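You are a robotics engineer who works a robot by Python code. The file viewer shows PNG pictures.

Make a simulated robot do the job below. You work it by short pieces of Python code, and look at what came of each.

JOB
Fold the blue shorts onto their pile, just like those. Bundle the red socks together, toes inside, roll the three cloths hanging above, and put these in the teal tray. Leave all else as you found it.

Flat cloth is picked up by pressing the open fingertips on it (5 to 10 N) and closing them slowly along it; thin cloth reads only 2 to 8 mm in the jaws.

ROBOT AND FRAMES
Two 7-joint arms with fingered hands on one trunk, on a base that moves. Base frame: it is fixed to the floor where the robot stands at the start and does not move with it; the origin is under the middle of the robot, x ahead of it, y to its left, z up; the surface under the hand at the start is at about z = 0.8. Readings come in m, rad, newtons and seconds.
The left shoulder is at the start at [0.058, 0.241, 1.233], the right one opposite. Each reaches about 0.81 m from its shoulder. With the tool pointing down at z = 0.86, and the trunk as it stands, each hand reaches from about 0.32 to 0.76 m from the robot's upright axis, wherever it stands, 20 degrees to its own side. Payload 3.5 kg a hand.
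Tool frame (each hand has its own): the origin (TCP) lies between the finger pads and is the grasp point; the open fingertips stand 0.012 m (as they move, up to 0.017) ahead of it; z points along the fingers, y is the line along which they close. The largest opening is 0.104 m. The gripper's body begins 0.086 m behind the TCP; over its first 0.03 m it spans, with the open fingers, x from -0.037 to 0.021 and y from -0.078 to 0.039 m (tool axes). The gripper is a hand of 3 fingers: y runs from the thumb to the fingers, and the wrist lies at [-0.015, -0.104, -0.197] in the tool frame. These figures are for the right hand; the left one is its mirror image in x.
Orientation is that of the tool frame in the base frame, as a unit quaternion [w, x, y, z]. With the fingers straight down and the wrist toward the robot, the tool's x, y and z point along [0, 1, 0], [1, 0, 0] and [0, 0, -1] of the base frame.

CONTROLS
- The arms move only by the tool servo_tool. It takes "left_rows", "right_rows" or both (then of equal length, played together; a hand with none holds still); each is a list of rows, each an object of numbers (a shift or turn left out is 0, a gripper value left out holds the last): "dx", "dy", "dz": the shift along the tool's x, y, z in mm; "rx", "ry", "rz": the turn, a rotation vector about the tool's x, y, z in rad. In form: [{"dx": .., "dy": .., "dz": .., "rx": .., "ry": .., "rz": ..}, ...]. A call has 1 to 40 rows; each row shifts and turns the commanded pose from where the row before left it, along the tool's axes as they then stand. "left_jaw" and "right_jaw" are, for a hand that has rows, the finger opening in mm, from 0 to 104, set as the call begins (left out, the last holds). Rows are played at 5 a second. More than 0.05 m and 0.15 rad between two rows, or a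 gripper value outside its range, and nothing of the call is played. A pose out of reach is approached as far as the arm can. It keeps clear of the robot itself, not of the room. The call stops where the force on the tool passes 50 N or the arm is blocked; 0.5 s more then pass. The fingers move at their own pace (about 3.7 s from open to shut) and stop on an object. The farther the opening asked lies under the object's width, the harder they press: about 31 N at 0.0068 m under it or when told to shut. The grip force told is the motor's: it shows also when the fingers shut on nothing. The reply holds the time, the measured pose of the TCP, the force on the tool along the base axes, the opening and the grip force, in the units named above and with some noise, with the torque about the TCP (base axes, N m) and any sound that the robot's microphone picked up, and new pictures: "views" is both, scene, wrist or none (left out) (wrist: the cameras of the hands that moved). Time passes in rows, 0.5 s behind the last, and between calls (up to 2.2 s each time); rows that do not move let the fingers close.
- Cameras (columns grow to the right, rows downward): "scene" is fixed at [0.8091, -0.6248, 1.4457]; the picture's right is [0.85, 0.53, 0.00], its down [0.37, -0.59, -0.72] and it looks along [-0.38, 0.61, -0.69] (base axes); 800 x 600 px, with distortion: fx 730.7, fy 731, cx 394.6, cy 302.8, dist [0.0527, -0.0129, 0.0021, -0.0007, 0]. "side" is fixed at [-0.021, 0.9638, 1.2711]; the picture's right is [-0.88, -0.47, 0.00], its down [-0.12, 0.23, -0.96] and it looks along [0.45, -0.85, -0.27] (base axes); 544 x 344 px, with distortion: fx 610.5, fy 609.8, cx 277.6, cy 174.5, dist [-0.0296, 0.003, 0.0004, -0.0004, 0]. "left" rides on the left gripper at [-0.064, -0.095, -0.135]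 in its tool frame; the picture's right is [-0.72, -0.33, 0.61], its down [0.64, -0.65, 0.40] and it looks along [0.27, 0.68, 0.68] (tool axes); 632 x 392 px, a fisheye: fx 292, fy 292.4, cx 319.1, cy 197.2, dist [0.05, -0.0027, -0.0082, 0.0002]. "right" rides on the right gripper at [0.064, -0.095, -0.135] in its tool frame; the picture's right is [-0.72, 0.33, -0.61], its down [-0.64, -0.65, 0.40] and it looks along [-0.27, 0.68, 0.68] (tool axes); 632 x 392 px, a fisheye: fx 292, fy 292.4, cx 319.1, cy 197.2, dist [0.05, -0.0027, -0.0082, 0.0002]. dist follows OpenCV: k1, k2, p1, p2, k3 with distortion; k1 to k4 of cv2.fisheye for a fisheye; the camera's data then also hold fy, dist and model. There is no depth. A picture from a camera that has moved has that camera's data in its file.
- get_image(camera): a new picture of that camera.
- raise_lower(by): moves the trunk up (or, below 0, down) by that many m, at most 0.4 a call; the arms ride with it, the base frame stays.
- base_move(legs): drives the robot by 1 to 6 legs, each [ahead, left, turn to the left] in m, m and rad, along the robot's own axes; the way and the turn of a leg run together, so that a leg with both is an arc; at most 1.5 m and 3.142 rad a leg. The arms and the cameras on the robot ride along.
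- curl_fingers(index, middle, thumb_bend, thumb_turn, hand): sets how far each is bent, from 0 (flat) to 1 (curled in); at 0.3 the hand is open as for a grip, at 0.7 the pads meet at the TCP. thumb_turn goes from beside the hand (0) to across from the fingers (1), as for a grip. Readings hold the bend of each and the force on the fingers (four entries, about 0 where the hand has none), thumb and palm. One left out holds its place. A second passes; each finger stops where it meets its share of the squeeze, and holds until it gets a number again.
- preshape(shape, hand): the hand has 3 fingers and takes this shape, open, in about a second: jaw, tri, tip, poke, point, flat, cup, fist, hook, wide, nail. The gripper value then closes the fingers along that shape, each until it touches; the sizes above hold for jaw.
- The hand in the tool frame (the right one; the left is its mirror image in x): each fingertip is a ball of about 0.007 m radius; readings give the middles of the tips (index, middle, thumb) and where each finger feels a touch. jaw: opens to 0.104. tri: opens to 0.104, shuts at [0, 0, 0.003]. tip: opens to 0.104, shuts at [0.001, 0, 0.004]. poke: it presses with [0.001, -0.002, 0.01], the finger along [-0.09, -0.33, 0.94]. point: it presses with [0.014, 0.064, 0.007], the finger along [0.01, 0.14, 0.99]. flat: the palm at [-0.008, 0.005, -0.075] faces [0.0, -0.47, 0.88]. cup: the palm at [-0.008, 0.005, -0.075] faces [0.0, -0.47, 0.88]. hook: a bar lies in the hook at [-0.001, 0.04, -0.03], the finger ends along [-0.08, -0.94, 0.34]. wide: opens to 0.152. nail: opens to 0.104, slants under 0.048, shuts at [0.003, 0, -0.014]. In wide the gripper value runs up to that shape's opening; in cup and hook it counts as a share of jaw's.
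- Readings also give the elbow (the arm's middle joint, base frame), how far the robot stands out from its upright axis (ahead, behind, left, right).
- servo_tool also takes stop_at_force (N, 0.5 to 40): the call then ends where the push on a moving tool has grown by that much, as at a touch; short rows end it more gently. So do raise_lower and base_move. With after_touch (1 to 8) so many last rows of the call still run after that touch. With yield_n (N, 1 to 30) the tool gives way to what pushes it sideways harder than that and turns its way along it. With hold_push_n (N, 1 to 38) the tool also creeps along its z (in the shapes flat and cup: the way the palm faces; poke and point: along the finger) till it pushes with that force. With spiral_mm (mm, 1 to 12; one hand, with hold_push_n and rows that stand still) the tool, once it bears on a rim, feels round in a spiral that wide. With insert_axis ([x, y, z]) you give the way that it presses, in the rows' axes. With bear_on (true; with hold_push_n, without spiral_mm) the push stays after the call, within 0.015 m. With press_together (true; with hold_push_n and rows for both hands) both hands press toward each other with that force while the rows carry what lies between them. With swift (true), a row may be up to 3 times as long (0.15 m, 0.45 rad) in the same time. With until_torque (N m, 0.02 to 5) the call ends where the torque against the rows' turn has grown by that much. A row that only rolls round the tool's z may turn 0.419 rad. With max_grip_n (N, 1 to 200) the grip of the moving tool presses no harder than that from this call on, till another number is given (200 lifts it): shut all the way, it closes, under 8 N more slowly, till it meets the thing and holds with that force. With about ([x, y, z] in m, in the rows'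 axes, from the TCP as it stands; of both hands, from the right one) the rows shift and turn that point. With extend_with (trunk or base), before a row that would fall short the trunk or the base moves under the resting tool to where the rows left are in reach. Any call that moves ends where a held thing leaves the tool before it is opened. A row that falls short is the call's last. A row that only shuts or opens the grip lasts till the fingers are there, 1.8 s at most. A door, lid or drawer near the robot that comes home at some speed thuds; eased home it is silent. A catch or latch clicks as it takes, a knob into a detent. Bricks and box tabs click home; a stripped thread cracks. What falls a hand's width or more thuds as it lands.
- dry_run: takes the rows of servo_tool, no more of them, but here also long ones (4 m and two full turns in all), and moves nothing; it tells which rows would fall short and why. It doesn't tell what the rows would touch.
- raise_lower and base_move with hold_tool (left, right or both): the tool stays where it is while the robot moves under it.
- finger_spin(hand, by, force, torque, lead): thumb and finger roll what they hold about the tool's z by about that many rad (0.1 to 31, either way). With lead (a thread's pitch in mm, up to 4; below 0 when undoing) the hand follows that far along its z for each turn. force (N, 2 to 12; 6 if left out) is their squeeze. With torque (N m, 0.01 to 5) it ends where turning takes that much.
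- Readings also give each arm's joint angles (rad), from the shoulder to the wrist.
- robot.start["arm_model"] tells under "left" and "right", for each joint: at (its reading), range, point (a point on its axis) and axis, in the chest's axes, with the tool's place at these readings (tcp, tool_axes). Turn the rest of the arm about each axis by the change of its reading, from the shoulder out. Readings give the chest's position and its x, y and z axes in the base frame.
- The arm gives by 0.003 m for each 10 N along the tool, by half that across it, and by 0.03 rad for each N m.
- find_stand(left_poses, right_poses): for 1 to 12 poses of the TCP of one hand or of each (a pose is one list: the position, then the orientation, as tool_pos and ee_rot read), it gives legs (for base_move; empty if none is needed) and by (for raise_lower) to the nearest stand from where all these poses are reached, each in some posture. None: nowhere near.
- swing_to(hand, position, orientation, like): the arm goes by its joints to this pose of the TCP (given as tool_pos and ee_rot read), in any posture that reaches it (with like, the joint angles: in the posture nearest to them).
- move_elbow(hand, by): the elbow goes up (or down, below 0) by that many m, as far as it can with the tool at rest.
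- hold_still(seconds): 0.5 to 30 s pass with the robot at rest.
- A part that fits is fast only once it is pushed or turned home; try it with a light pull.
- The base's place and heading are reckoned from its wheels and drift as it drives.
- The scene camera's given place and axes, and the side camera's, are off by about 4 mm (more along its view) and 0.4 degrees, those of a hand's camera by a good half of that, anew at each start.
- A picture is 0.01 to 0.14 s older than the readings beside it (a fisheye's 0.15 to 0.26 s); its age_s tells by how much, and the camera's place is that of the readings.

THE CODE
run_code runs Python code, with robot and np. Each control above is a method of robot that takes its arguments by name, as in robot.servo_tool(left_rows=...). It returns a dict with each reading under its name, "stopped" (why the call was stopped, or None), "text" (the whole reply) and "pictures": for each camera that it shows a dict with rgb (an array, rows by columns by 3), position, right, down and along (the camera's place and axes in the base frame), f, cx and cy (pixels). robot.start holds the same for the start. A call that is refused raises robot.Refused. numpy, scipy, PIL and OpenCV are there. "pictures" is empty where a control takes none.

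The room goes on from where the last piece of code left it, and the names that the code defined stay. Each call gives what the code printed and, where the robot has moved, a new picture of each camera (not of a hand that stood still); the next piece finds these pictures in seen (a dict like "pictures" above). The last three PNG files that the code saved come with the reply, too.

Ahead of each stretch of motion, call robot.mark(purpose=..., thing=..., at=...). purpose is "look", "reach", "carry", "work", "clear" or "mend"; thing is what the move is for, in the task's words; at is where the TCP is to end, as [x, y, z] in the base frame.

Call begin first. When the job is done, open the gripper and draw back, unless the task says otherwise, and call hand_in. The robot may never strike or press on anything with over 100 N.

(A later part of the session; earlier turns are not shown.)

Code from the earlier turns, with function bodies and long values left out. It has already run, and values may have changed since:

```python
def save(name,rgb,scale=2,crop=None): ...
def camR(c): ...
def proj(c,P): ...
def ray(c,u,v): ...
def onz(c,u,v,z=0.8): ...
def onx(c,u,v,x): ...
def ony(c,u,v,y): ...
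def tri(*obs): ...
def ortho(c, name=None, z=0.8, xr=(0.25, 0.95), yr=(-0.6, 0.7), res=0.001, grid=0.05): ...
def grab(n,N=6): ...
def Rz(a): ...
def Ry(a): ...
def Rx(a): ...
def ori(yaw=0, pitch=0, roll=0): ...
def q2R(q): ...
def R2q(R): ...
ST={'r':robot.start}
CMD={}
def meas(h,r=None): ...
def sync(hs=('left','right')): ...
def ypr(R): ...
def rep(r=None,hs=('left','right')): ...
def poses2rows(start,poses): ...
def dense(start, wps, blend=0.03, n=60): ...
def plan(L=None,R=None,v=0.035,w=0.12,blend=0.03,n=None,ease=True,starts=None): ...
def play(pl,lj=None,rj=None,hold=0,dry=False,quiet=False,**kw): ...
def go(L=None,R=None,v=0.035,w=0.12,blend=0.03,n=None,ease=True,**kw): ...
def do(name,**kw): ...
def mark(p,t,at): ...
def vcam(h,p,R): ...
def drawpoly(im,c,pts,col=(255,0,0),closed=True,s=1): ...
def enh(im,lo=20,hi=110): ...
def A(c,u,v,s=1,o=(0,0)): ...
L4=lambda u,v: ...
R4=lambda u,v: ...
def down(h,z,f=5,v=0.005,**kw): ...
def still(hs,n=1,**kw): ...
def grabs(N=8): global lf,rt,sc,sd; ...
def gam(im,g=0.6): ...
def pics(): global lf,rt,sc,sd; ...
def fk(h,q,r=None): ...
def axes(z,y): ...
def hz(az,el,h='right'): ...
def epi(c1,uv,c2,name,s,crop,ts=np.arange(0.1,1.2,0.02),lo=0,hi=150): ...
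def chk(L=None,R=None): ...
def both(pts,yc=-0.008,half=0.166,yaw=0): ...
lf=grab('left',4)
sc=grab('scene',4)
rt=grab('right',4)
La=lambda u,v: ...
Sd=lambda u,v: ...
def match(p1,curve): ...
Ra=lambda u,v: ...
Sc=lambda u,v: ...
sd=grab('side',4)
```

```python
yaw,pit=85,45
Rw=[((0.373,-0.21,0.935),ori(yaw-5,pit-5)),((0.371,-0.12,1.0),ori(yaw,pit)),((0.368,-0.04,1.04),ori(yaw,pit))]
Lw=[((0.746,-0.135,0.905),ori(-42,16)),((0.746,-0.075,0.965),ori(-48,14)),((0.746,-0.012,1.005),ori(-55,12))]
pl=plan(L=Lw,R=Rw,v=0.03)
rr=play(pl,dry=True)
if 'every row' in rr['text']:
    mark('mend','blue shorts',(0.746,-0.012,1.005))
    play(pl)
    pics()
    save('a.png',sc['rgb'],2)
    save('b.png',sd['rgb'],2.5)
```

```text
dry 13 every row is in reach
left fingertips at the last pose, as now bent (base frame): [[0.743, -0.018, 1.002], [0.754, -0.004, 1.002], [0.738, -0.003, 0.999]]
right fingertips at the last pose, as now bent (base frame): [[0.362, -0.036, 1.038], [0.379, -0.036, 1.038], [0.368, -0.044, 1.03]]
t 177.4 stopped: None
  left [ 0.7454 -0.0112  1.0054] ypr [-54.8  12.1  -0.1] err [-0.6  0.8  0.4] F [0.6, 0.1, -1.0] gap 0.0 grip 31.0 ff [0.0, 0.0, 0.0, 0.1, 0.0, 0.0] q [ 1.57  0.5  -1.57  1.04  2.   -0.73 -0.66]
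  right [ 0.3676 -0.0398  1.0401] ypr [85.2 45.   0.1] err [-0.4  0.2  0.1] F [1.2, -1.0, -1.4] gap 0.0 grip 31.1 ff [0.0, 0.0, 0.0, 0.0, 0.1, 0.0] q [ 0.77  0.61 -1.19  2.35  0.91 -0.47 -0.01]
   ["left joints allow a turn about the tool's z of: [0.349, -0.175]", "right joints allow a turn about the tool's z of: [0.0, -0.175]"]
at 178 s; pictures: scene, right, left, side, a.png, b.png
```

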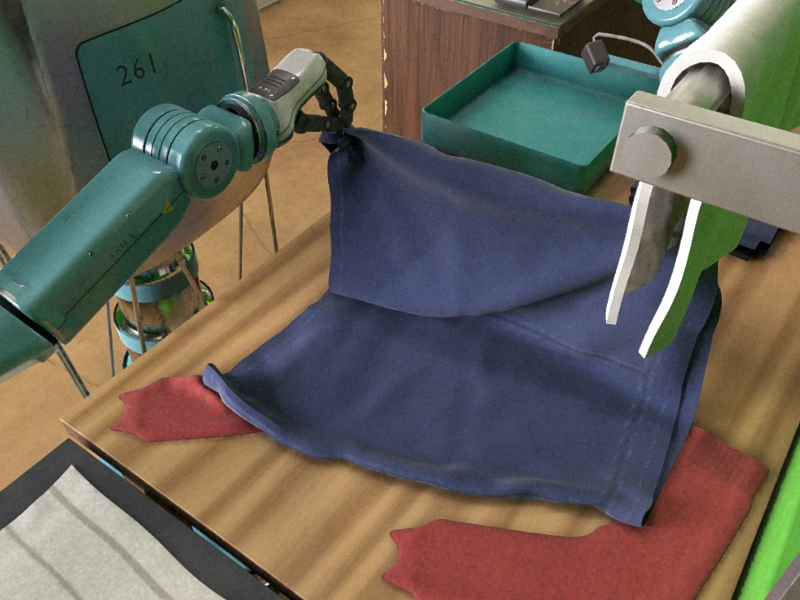

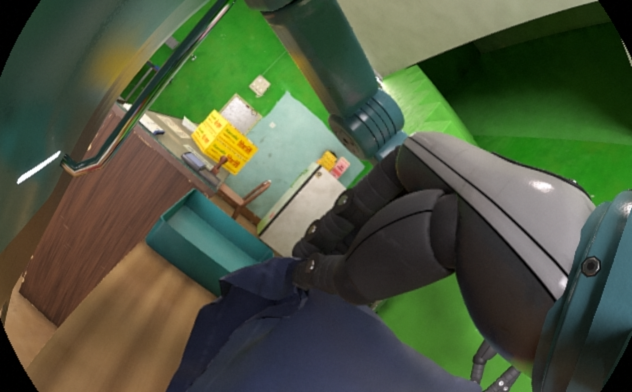

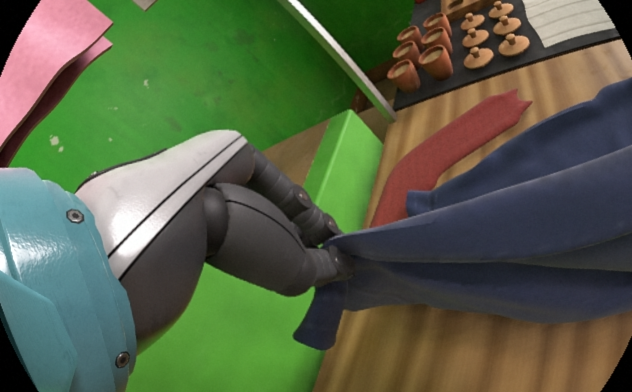

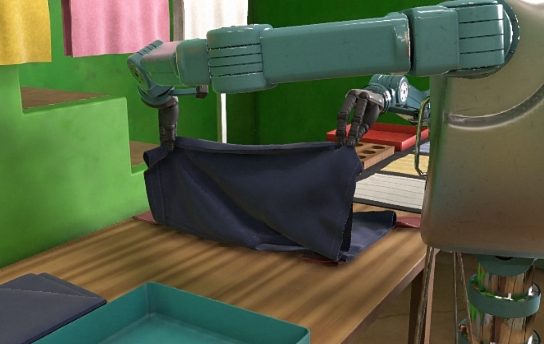

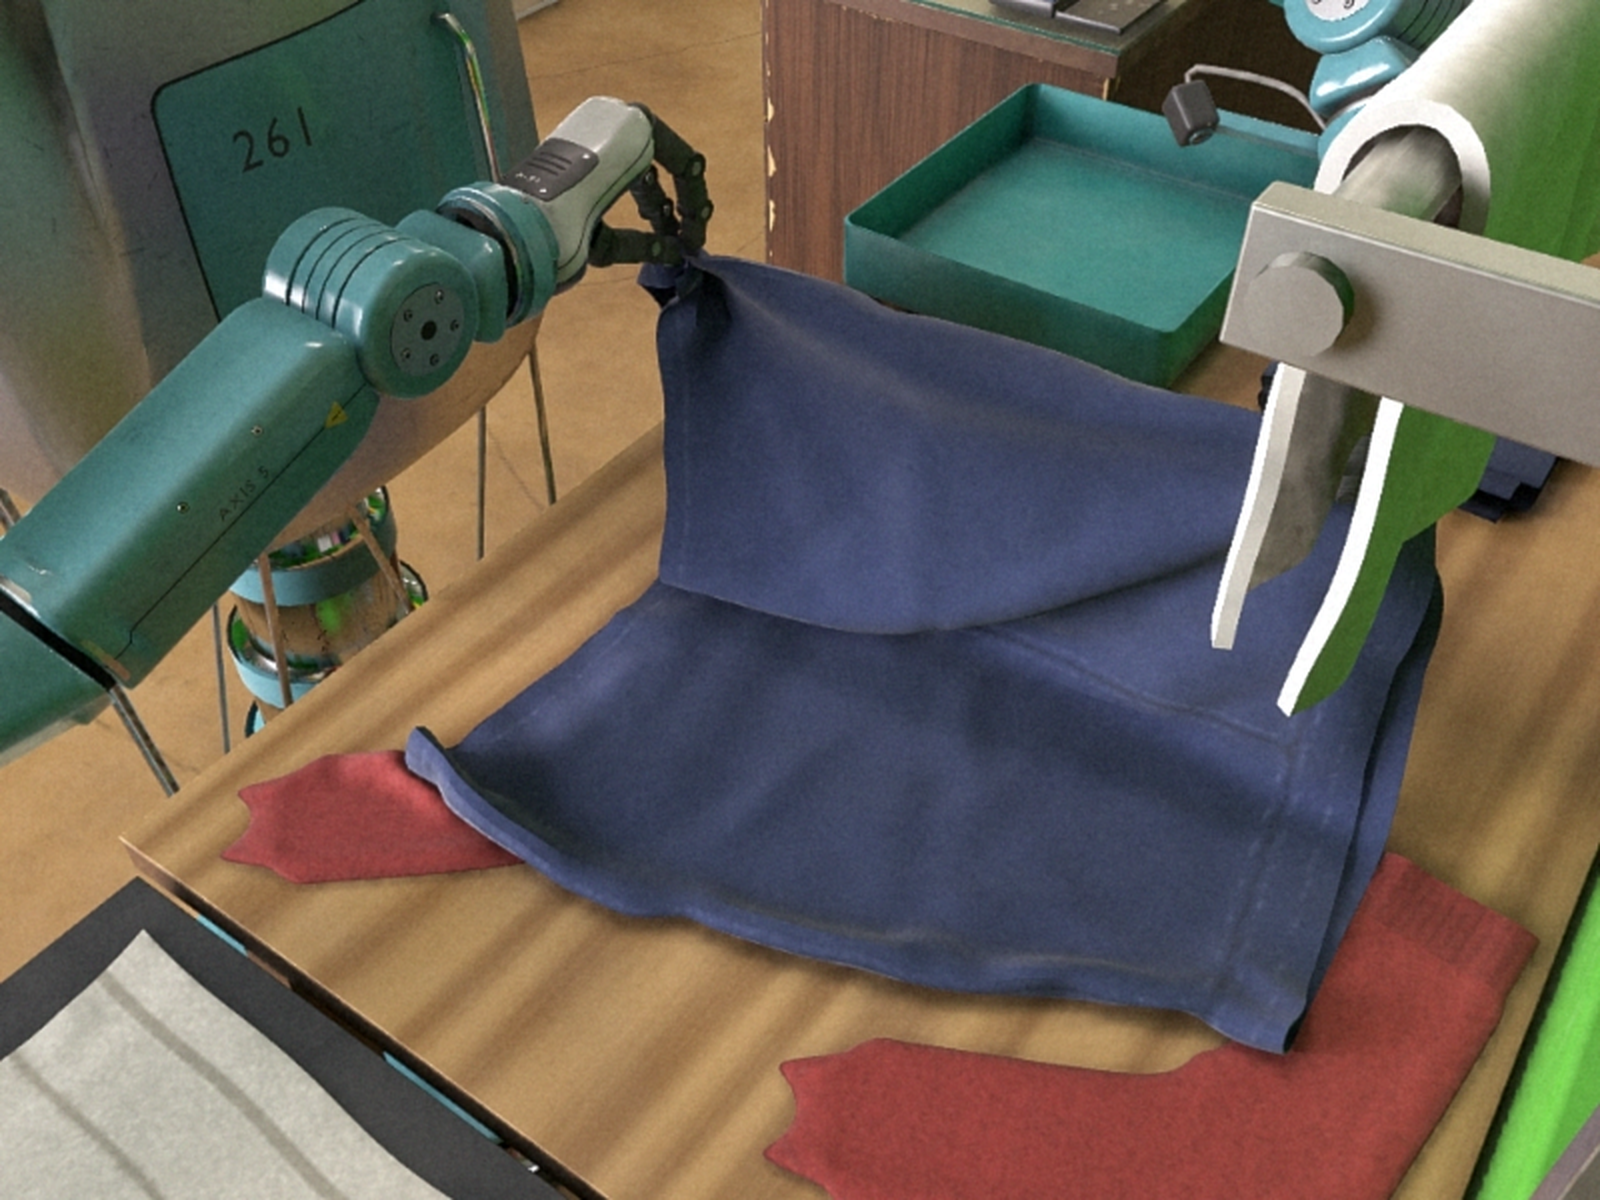

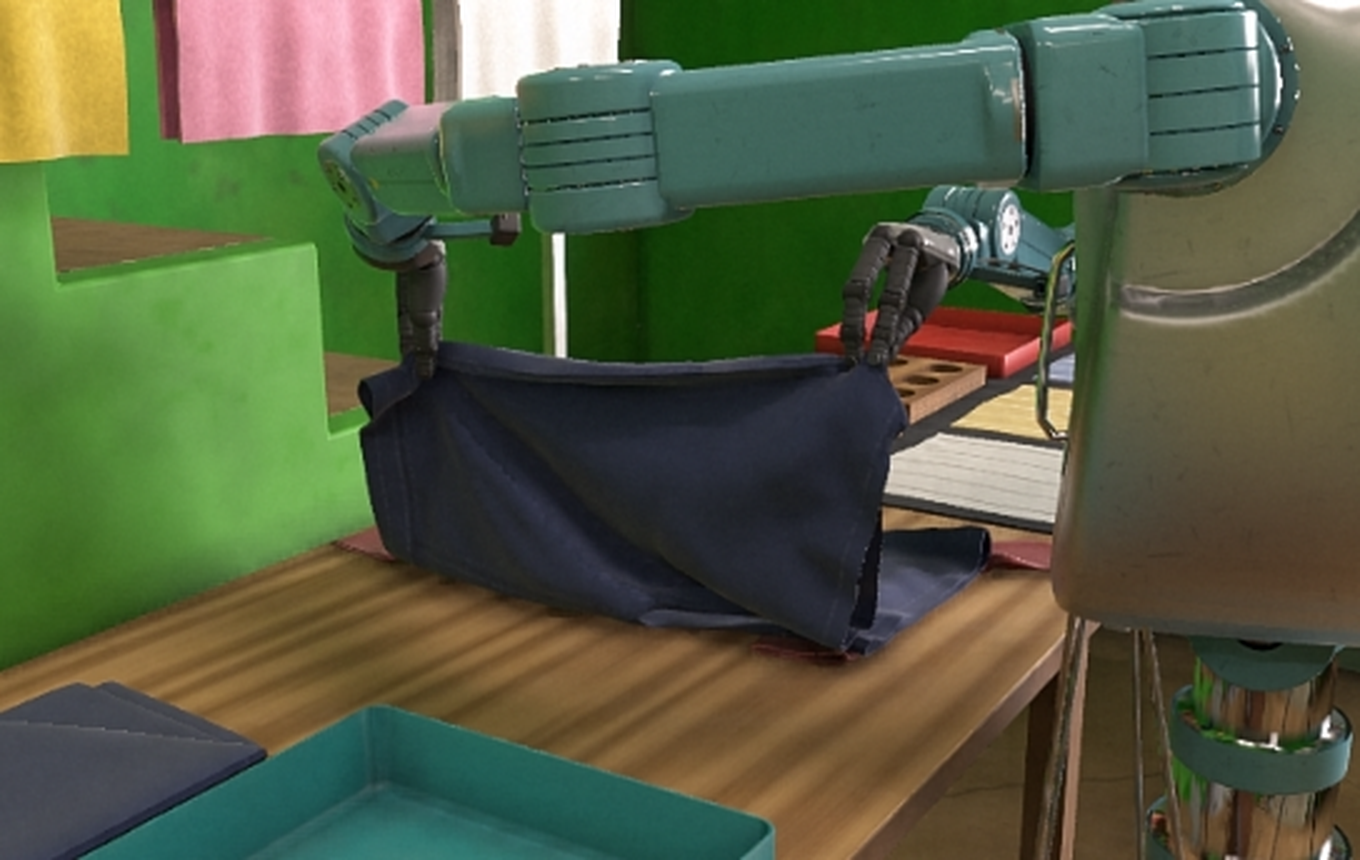

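```python
for uv in ((985,630),(1140,690),(1290,738),(662,580),(1285,1050),(1200,1015),(900,972),(420,735)):
    print(uv,onz(sc,uv[0]/2,uv[1]/2,0.812).round(3))
print(tri((sc,662/2,580/2),(sd,845/2.5,650/2.5)))
print(tri((sc,420/2,735/2),(sd,985/2.5,533/2.5)))
ortho(sc,'o1.png',z=0.81,xr=(0.25,0.95),yr=(-0.45,0.15),res=0.0007,grid=0.05)
save('b.png',enh(lf['rgb'],0,160),2.2)
```

```text
(985, 630) [ 0.572 -0.02   0.812]
(1140, 690) [ 0.672 -0.017  0.812]
(1290, 738) [ 0.758 -0.006  0.812]
(662, 580) [ 0.377 -0.089  0.812]
(1285, 1050) [ 0.817 -0.197  0.812]
(1200, 1015) [ 0.777 -0.201  0.812]
(900, 972) [ 0.644 -0.258  0.812]
(420, 735) [ 0.337 -0.268  0.812]
(array([ 0.3799, -0.0727,  0.7969]), [0.0126, 0.0126])
(array([ 0.3489, -0.2794,  0.8319]), [0.0022, 0.0022])
at 178 s; pictures: o1.png, b.png
```

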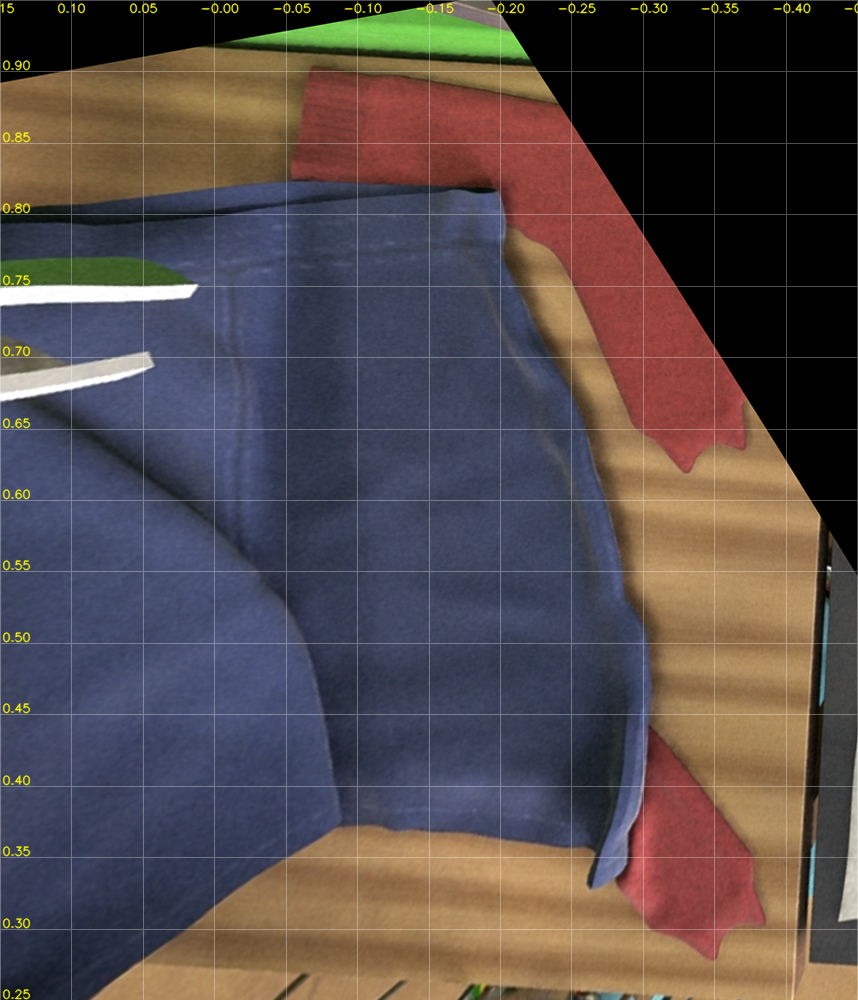

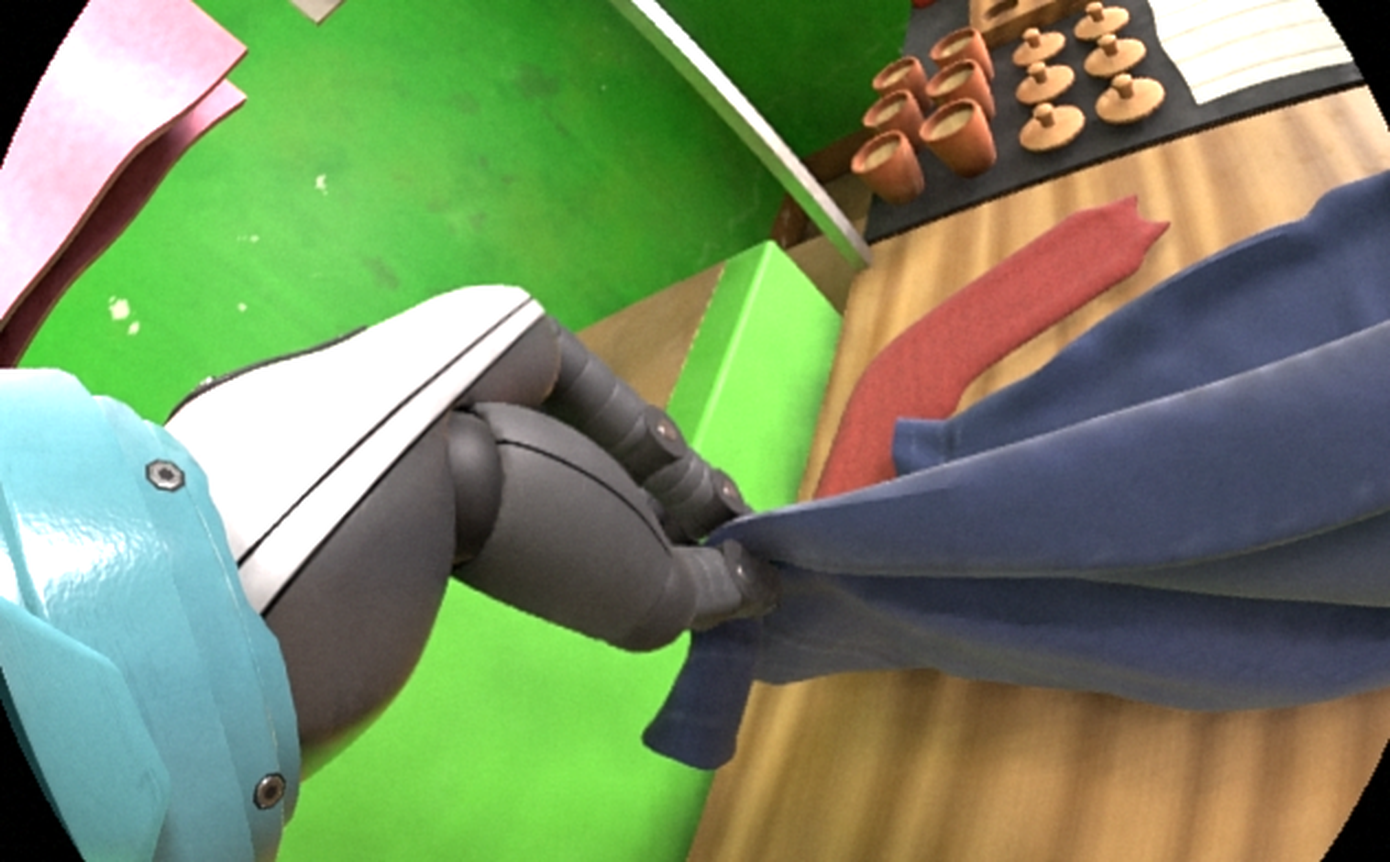

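```python
Rw=[((0.366,0.0,1.047),ori(85,45)),((0.368,-0.02,1.01),ori(85,45)),((0.37,-0.115,0.94),ori(85,45))]
Lw=[((0.746,-0.005,1.003),ori(-55,12)),((0.746,-0.025,0.98),ori(-54,12)),((0.746,-0.09,0.92),ori(-48,14))]
pl=plan(L=Lw,R=Rw,v=0.022,blend=0.015)
rr=play(pl,dry=True)
if 'every row' in rr['text']:
    mark('work','blue shorts',(0.746,-0.185,0.834))
    play(pl)
    pics()
    save('a.png',sc['rgb'],2)
    save('b.png',enh(sd['rgb'],0,180),2.5)
    ortho(sc,'o1.png',z=0.81,xr=(0.25,0.95),yr=(-0.45,0.15),res=0.0007,grid=0.05)
```

```text
dry 10 right hand would fall short: row 2 (row 2: the arm would meet the robot's body; short by 0.005 m and 0.0 rad; another posture of the arm reaches the last pose; with extend_with the robot looks for a place from which the rows are in reach)
left fingertips at the last pose, as now bent (base frame): [[0.744, -0.096, 0.917], [0.753, -0.081, 0.917], [0.737, -0.083, 0.914]]
right fingertips at the last pose, as now bent (base frame): [[0.363, -0.112, 0.938], [0.38, -0.112, 0.938], [0.371, -0.119, 0.93]]
at 179 s; pictures: scene, side
```

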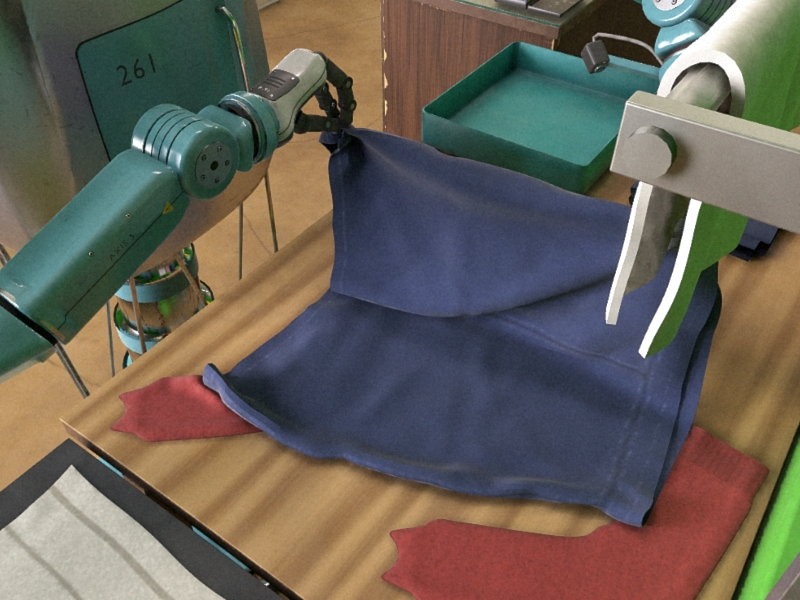

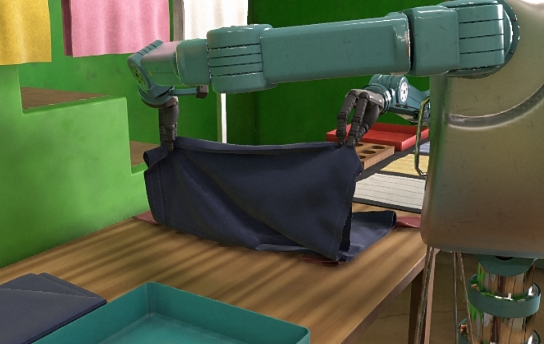

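```python
Rw=[((0.377,0.0,1.047),ori(87,47)),((0.376,-0.02,1.01),ori(87,47)),((0.372,-0.115,0.94),ori(85,45))]
Lw=[((0.748,-0.005,1.003),ori(-55,12)),((0.748,-0.025,0.98),ori(-54,12)),((0.746,-0.09,0.92),ori(-48,14))]
pl=plan(L=Lw,R=Rw,v=0.022,blend=0.015)
rr=play(pl,dry=True)
if 'every row' in rr['text']:
    mark('work','blue shorts',(0.746,-0.185,0.834))
    play(pl)
    pics()
    save('a.png',sc['rgb'],2)
    save('b.png',enh(sd['rgb'],0,180),2.5)
    ortho(sc,'o1.png',z=0.81,xr=(0.25,0.95),yr=(-0.45,0.15),res=0.0007,grid=0.05)
```

```text
dry 10 every row is in reach
left fingertips at the last pose, as now bent (base frame): [[0.744, -0.096, 0.917], [0.753, -0.081, 0.917], [0.737, -0.082, 0.914]]
right fingertips at the last pose, as now bent (base frame): [[0.366, -0.112, 0.938], [0.383, -0.112, 0.938], [0.373, -0.119, 0.93]]
t 181.3 stopped: None
  left [ 0.7457 -0.0888  0.9202] ypr [-48.   13.8  -0. ] err [-0.3  1.2  0.2] F [-0.4, 0.4, -0.1] gap 0.0 grip 31.0 ff [0.0, 0.0, 0.1, 0.1, 0.0, 0.0] q [ 1.47  0.32 -1.74  0.99  1.82 -0.4  -0.36]
  right [ 0.3714 -0.1152  0.9396] ypr [85.  45.1  0.3] err [-0.6 -0.2 -0.4] F [1.2, -0.7, -0.6] gap 0.0 grip 30.7 ff [0.0, 0.1, 0.1, 0.1, 0.0, 0.0] q [ 1.22  0.85 -1.97  2.18  1.07  0.25 -0.21]
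   ["left joints allow a turn about the tool's z of: [0.0, 0.0]", "right joints allow a turn about the tool's z of: [0.175, -2.967]"]
at 181 s; pictures: scene, right, left, side, a.png, b.png, o1.png
```

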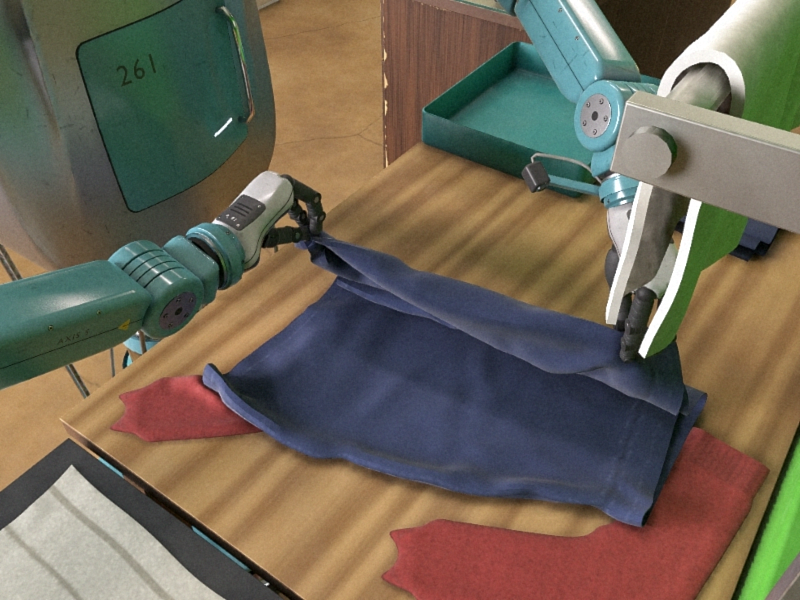

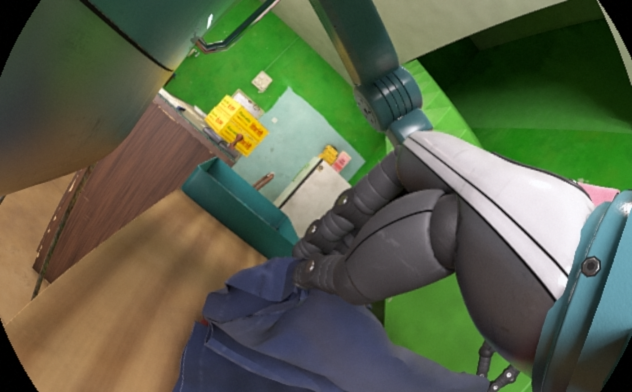

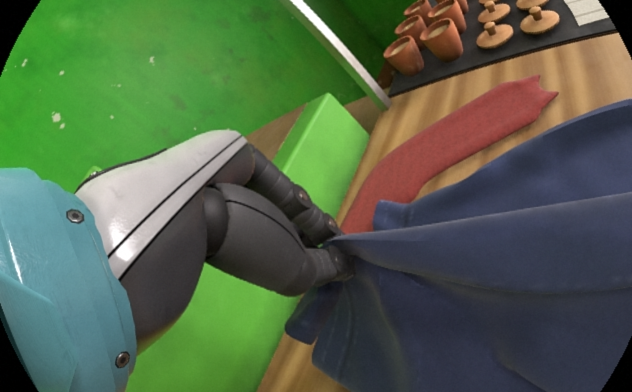

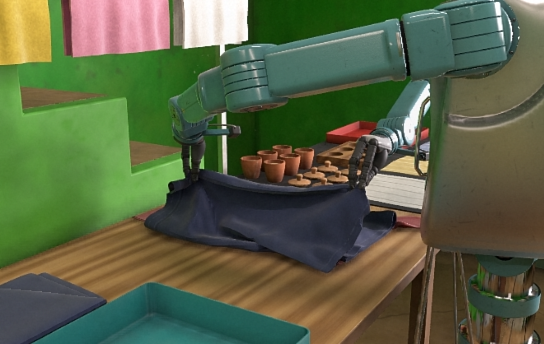

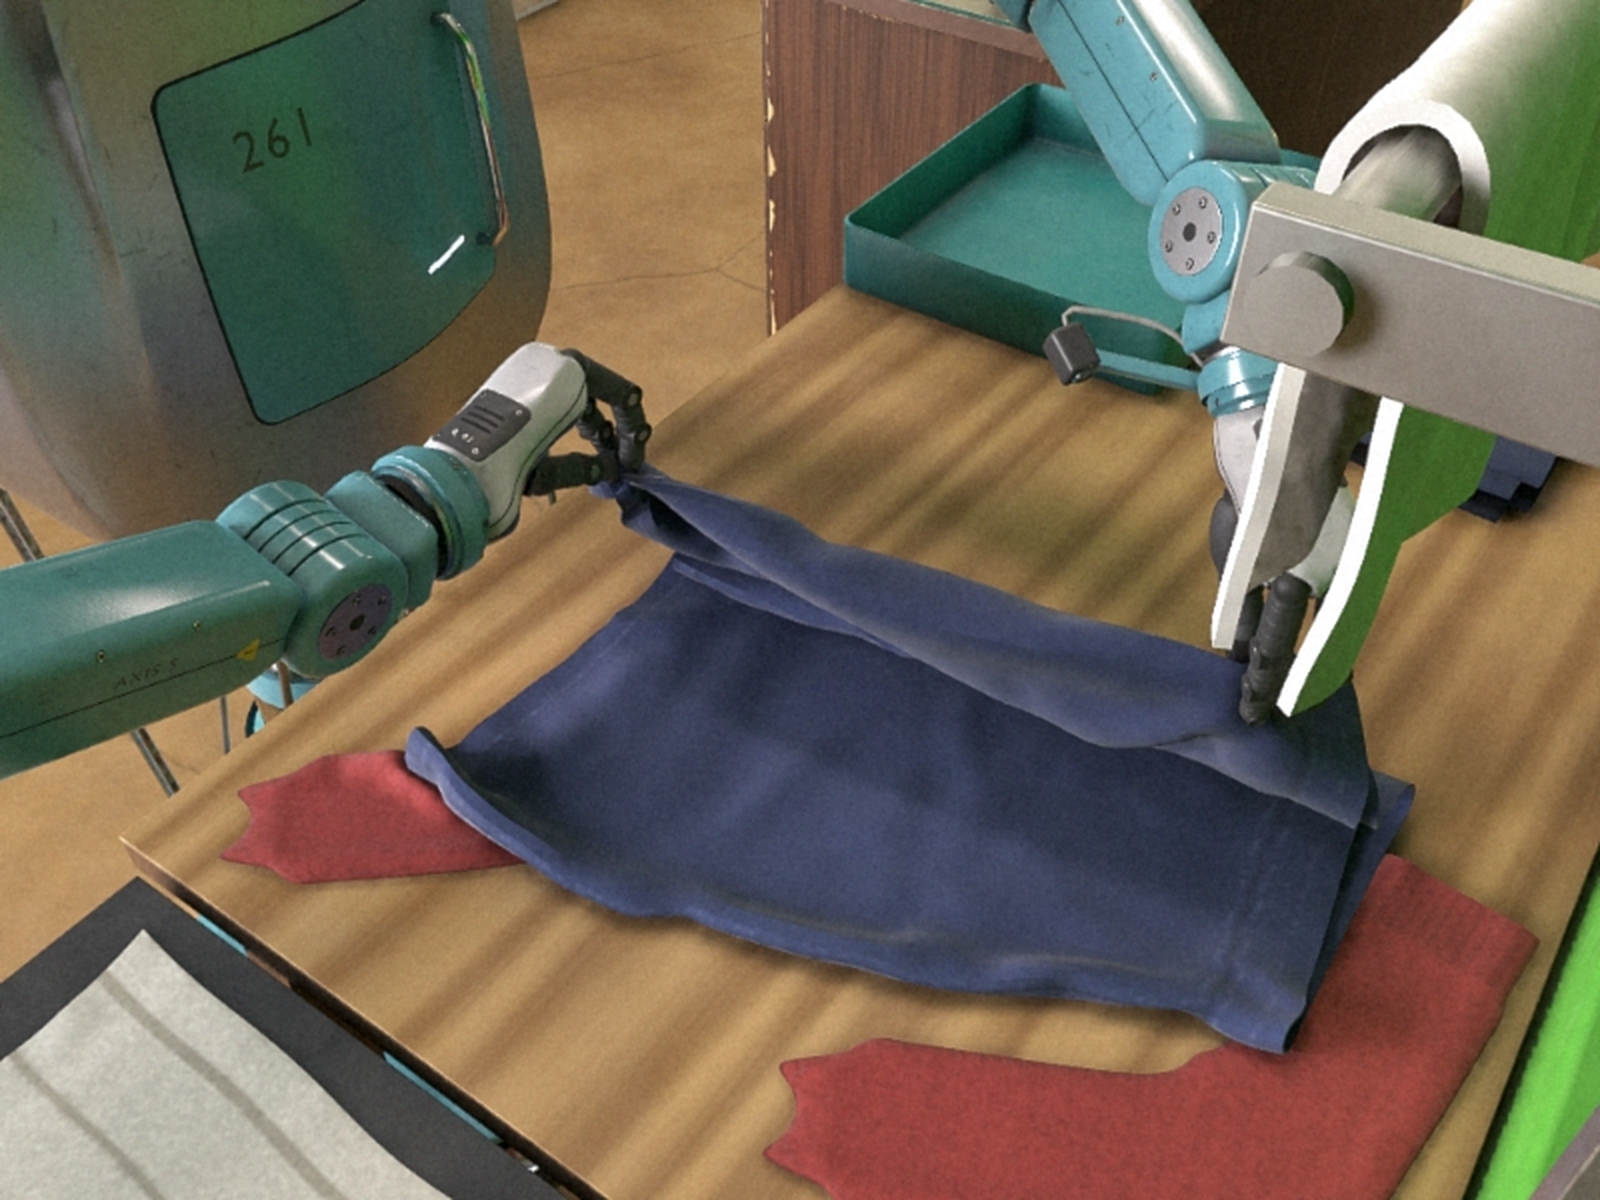

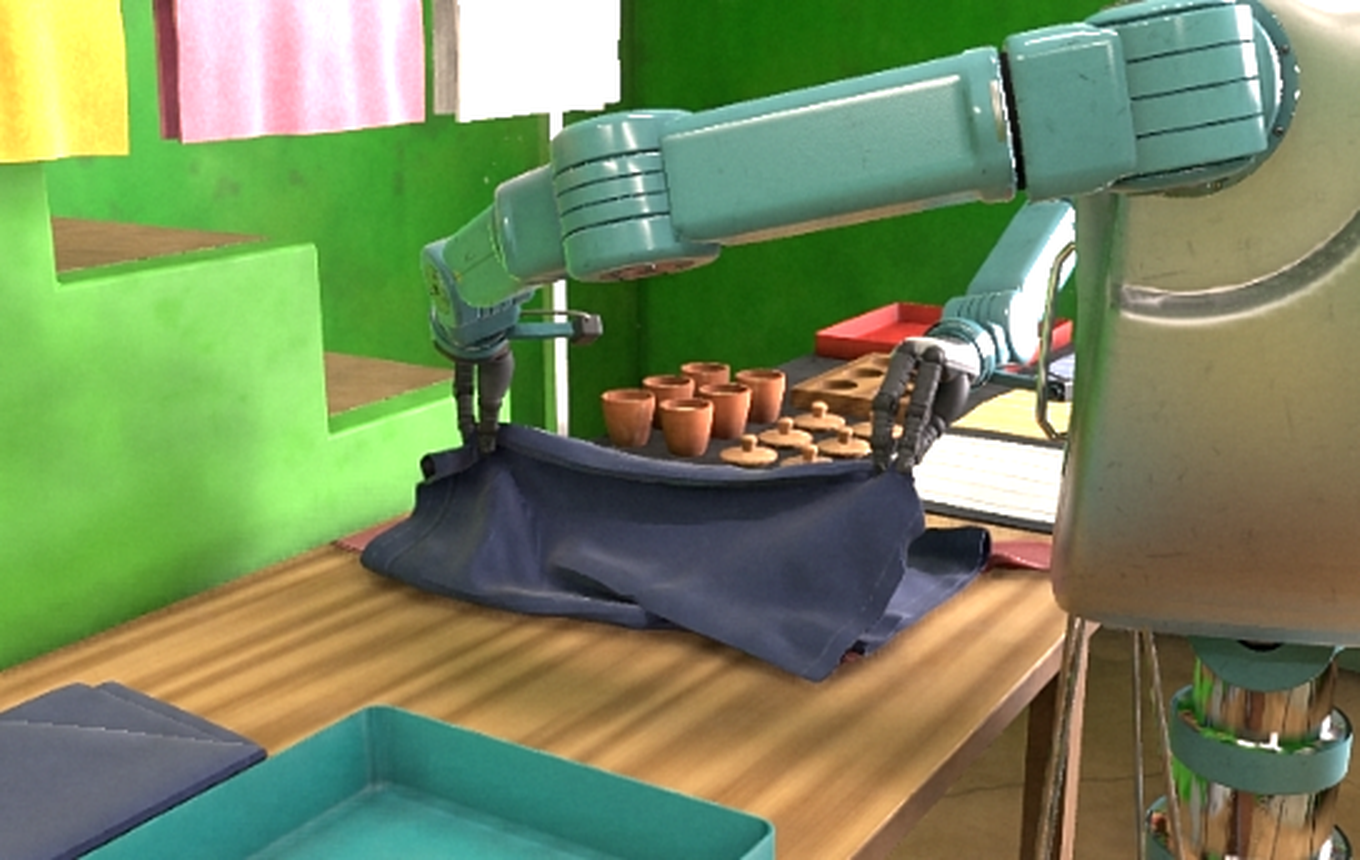

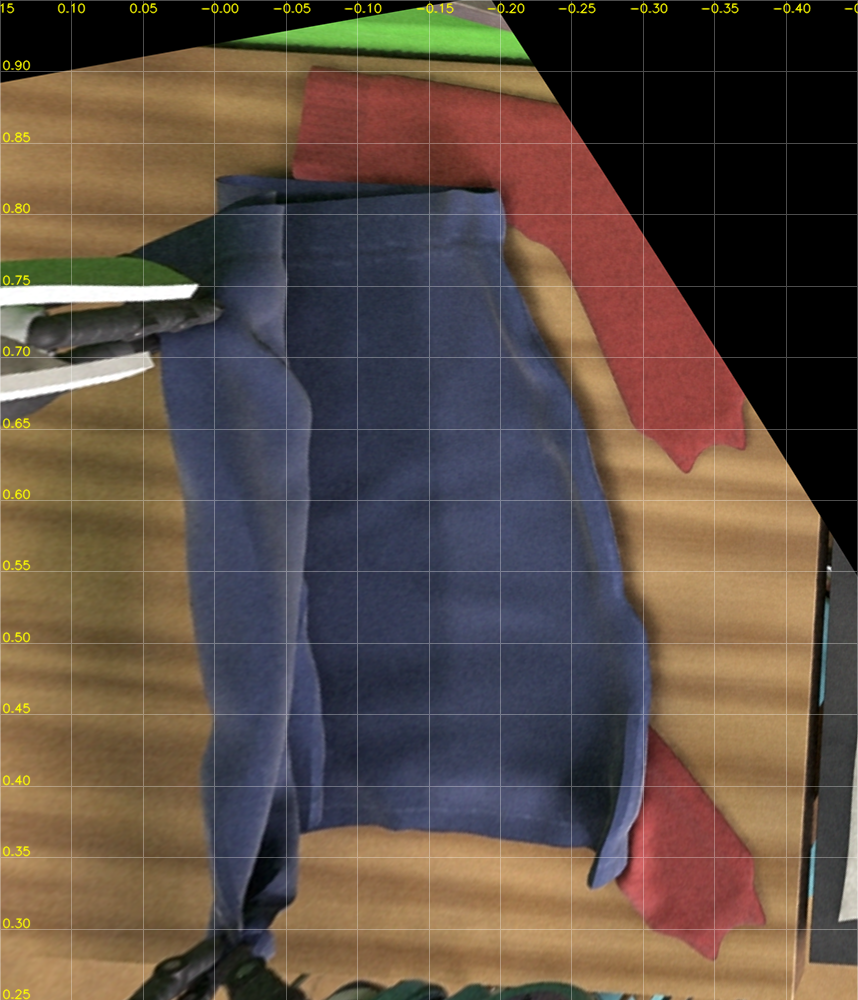

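```python
print(onz(sd,815/2.5,680/2.5,0.805),onz(sd,362/2.5,562/2.5,0.808))
Rw=[((0.372,-0.19,0.885),ori(85,45)),((0.37,-0.258,0.845),ori(85,45))]
Lw=[((0.746,-0.14,0.872),ori(-45,14)),((0.746,-0.188,0.838),ori(-42,16))]
pl=plan(L=Lw,R=Rw,v=0.02,blend=0.015)
rr=play(pl,dry=True)
if 'every row' in rr['text']:
    play(pl)
    pics()
    save('a.png',sc['rgb'],2)
    save('b.png',enh(sd['rgb'],0,180),2.5)
    ortho(sc,'o1.png',z=0.81,xr=(0.25,0.95),yr=(-0.45,0.15),res=0.0007,grid=0.05)
```

```text
[0.3799 0.0172 0.805 ] [ 0.8292 -0.0181  0.808 ]
dry 10 every row is in reach
left fingertips at the last pose, as now bent (base frame): [[0.744, -0.194, 0.835], [0.752, -0.178, 0.835], [0.736, -0.181, 0.831]]
right fingertips at the last pose, as now bent (base frame): [[0.364, -0.255, 0.843], [0.381, -0.255, 0.843], [0.371, -0.262, 0.835]]
t 184.2 stopped: None
  left [ 0.7454 -0.1866  0.8384] ypr [-41.8  15.9  -0. ] err [-0.6  1.4  0.4] F [-0.4, 0.5, 0.3] gap 0.0 grip 31.2 ff [0.1, 0.0, 0.0, 0.0, 0.1, 0.1] q [ 1.27 -0.09 -1.72  0.5   1.77 -0.26 -0.35]
  right [ 0.3695 -0.2575  0.8449] ypr [84.9 45.1  0.3] err [-0.5  0.5 -0.1] F [1.6, -0.1, -0.4] gap 0.0 grip 30.9 ff [0.1, 0.0, 0.0, 0.1, 0.0, 0.0] q [ 1.18  1.04 -2.21  1.81  0.46  0.77  0.24]
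   ["left joints allow a turn about the tool's z of: [0.0, 0.0]", "right joints allow a turn about the tool's z of: [1.92, -3.491]"]
at 184 s; pictures: scene, right, left, side, a.png, b.png, o1.png
```

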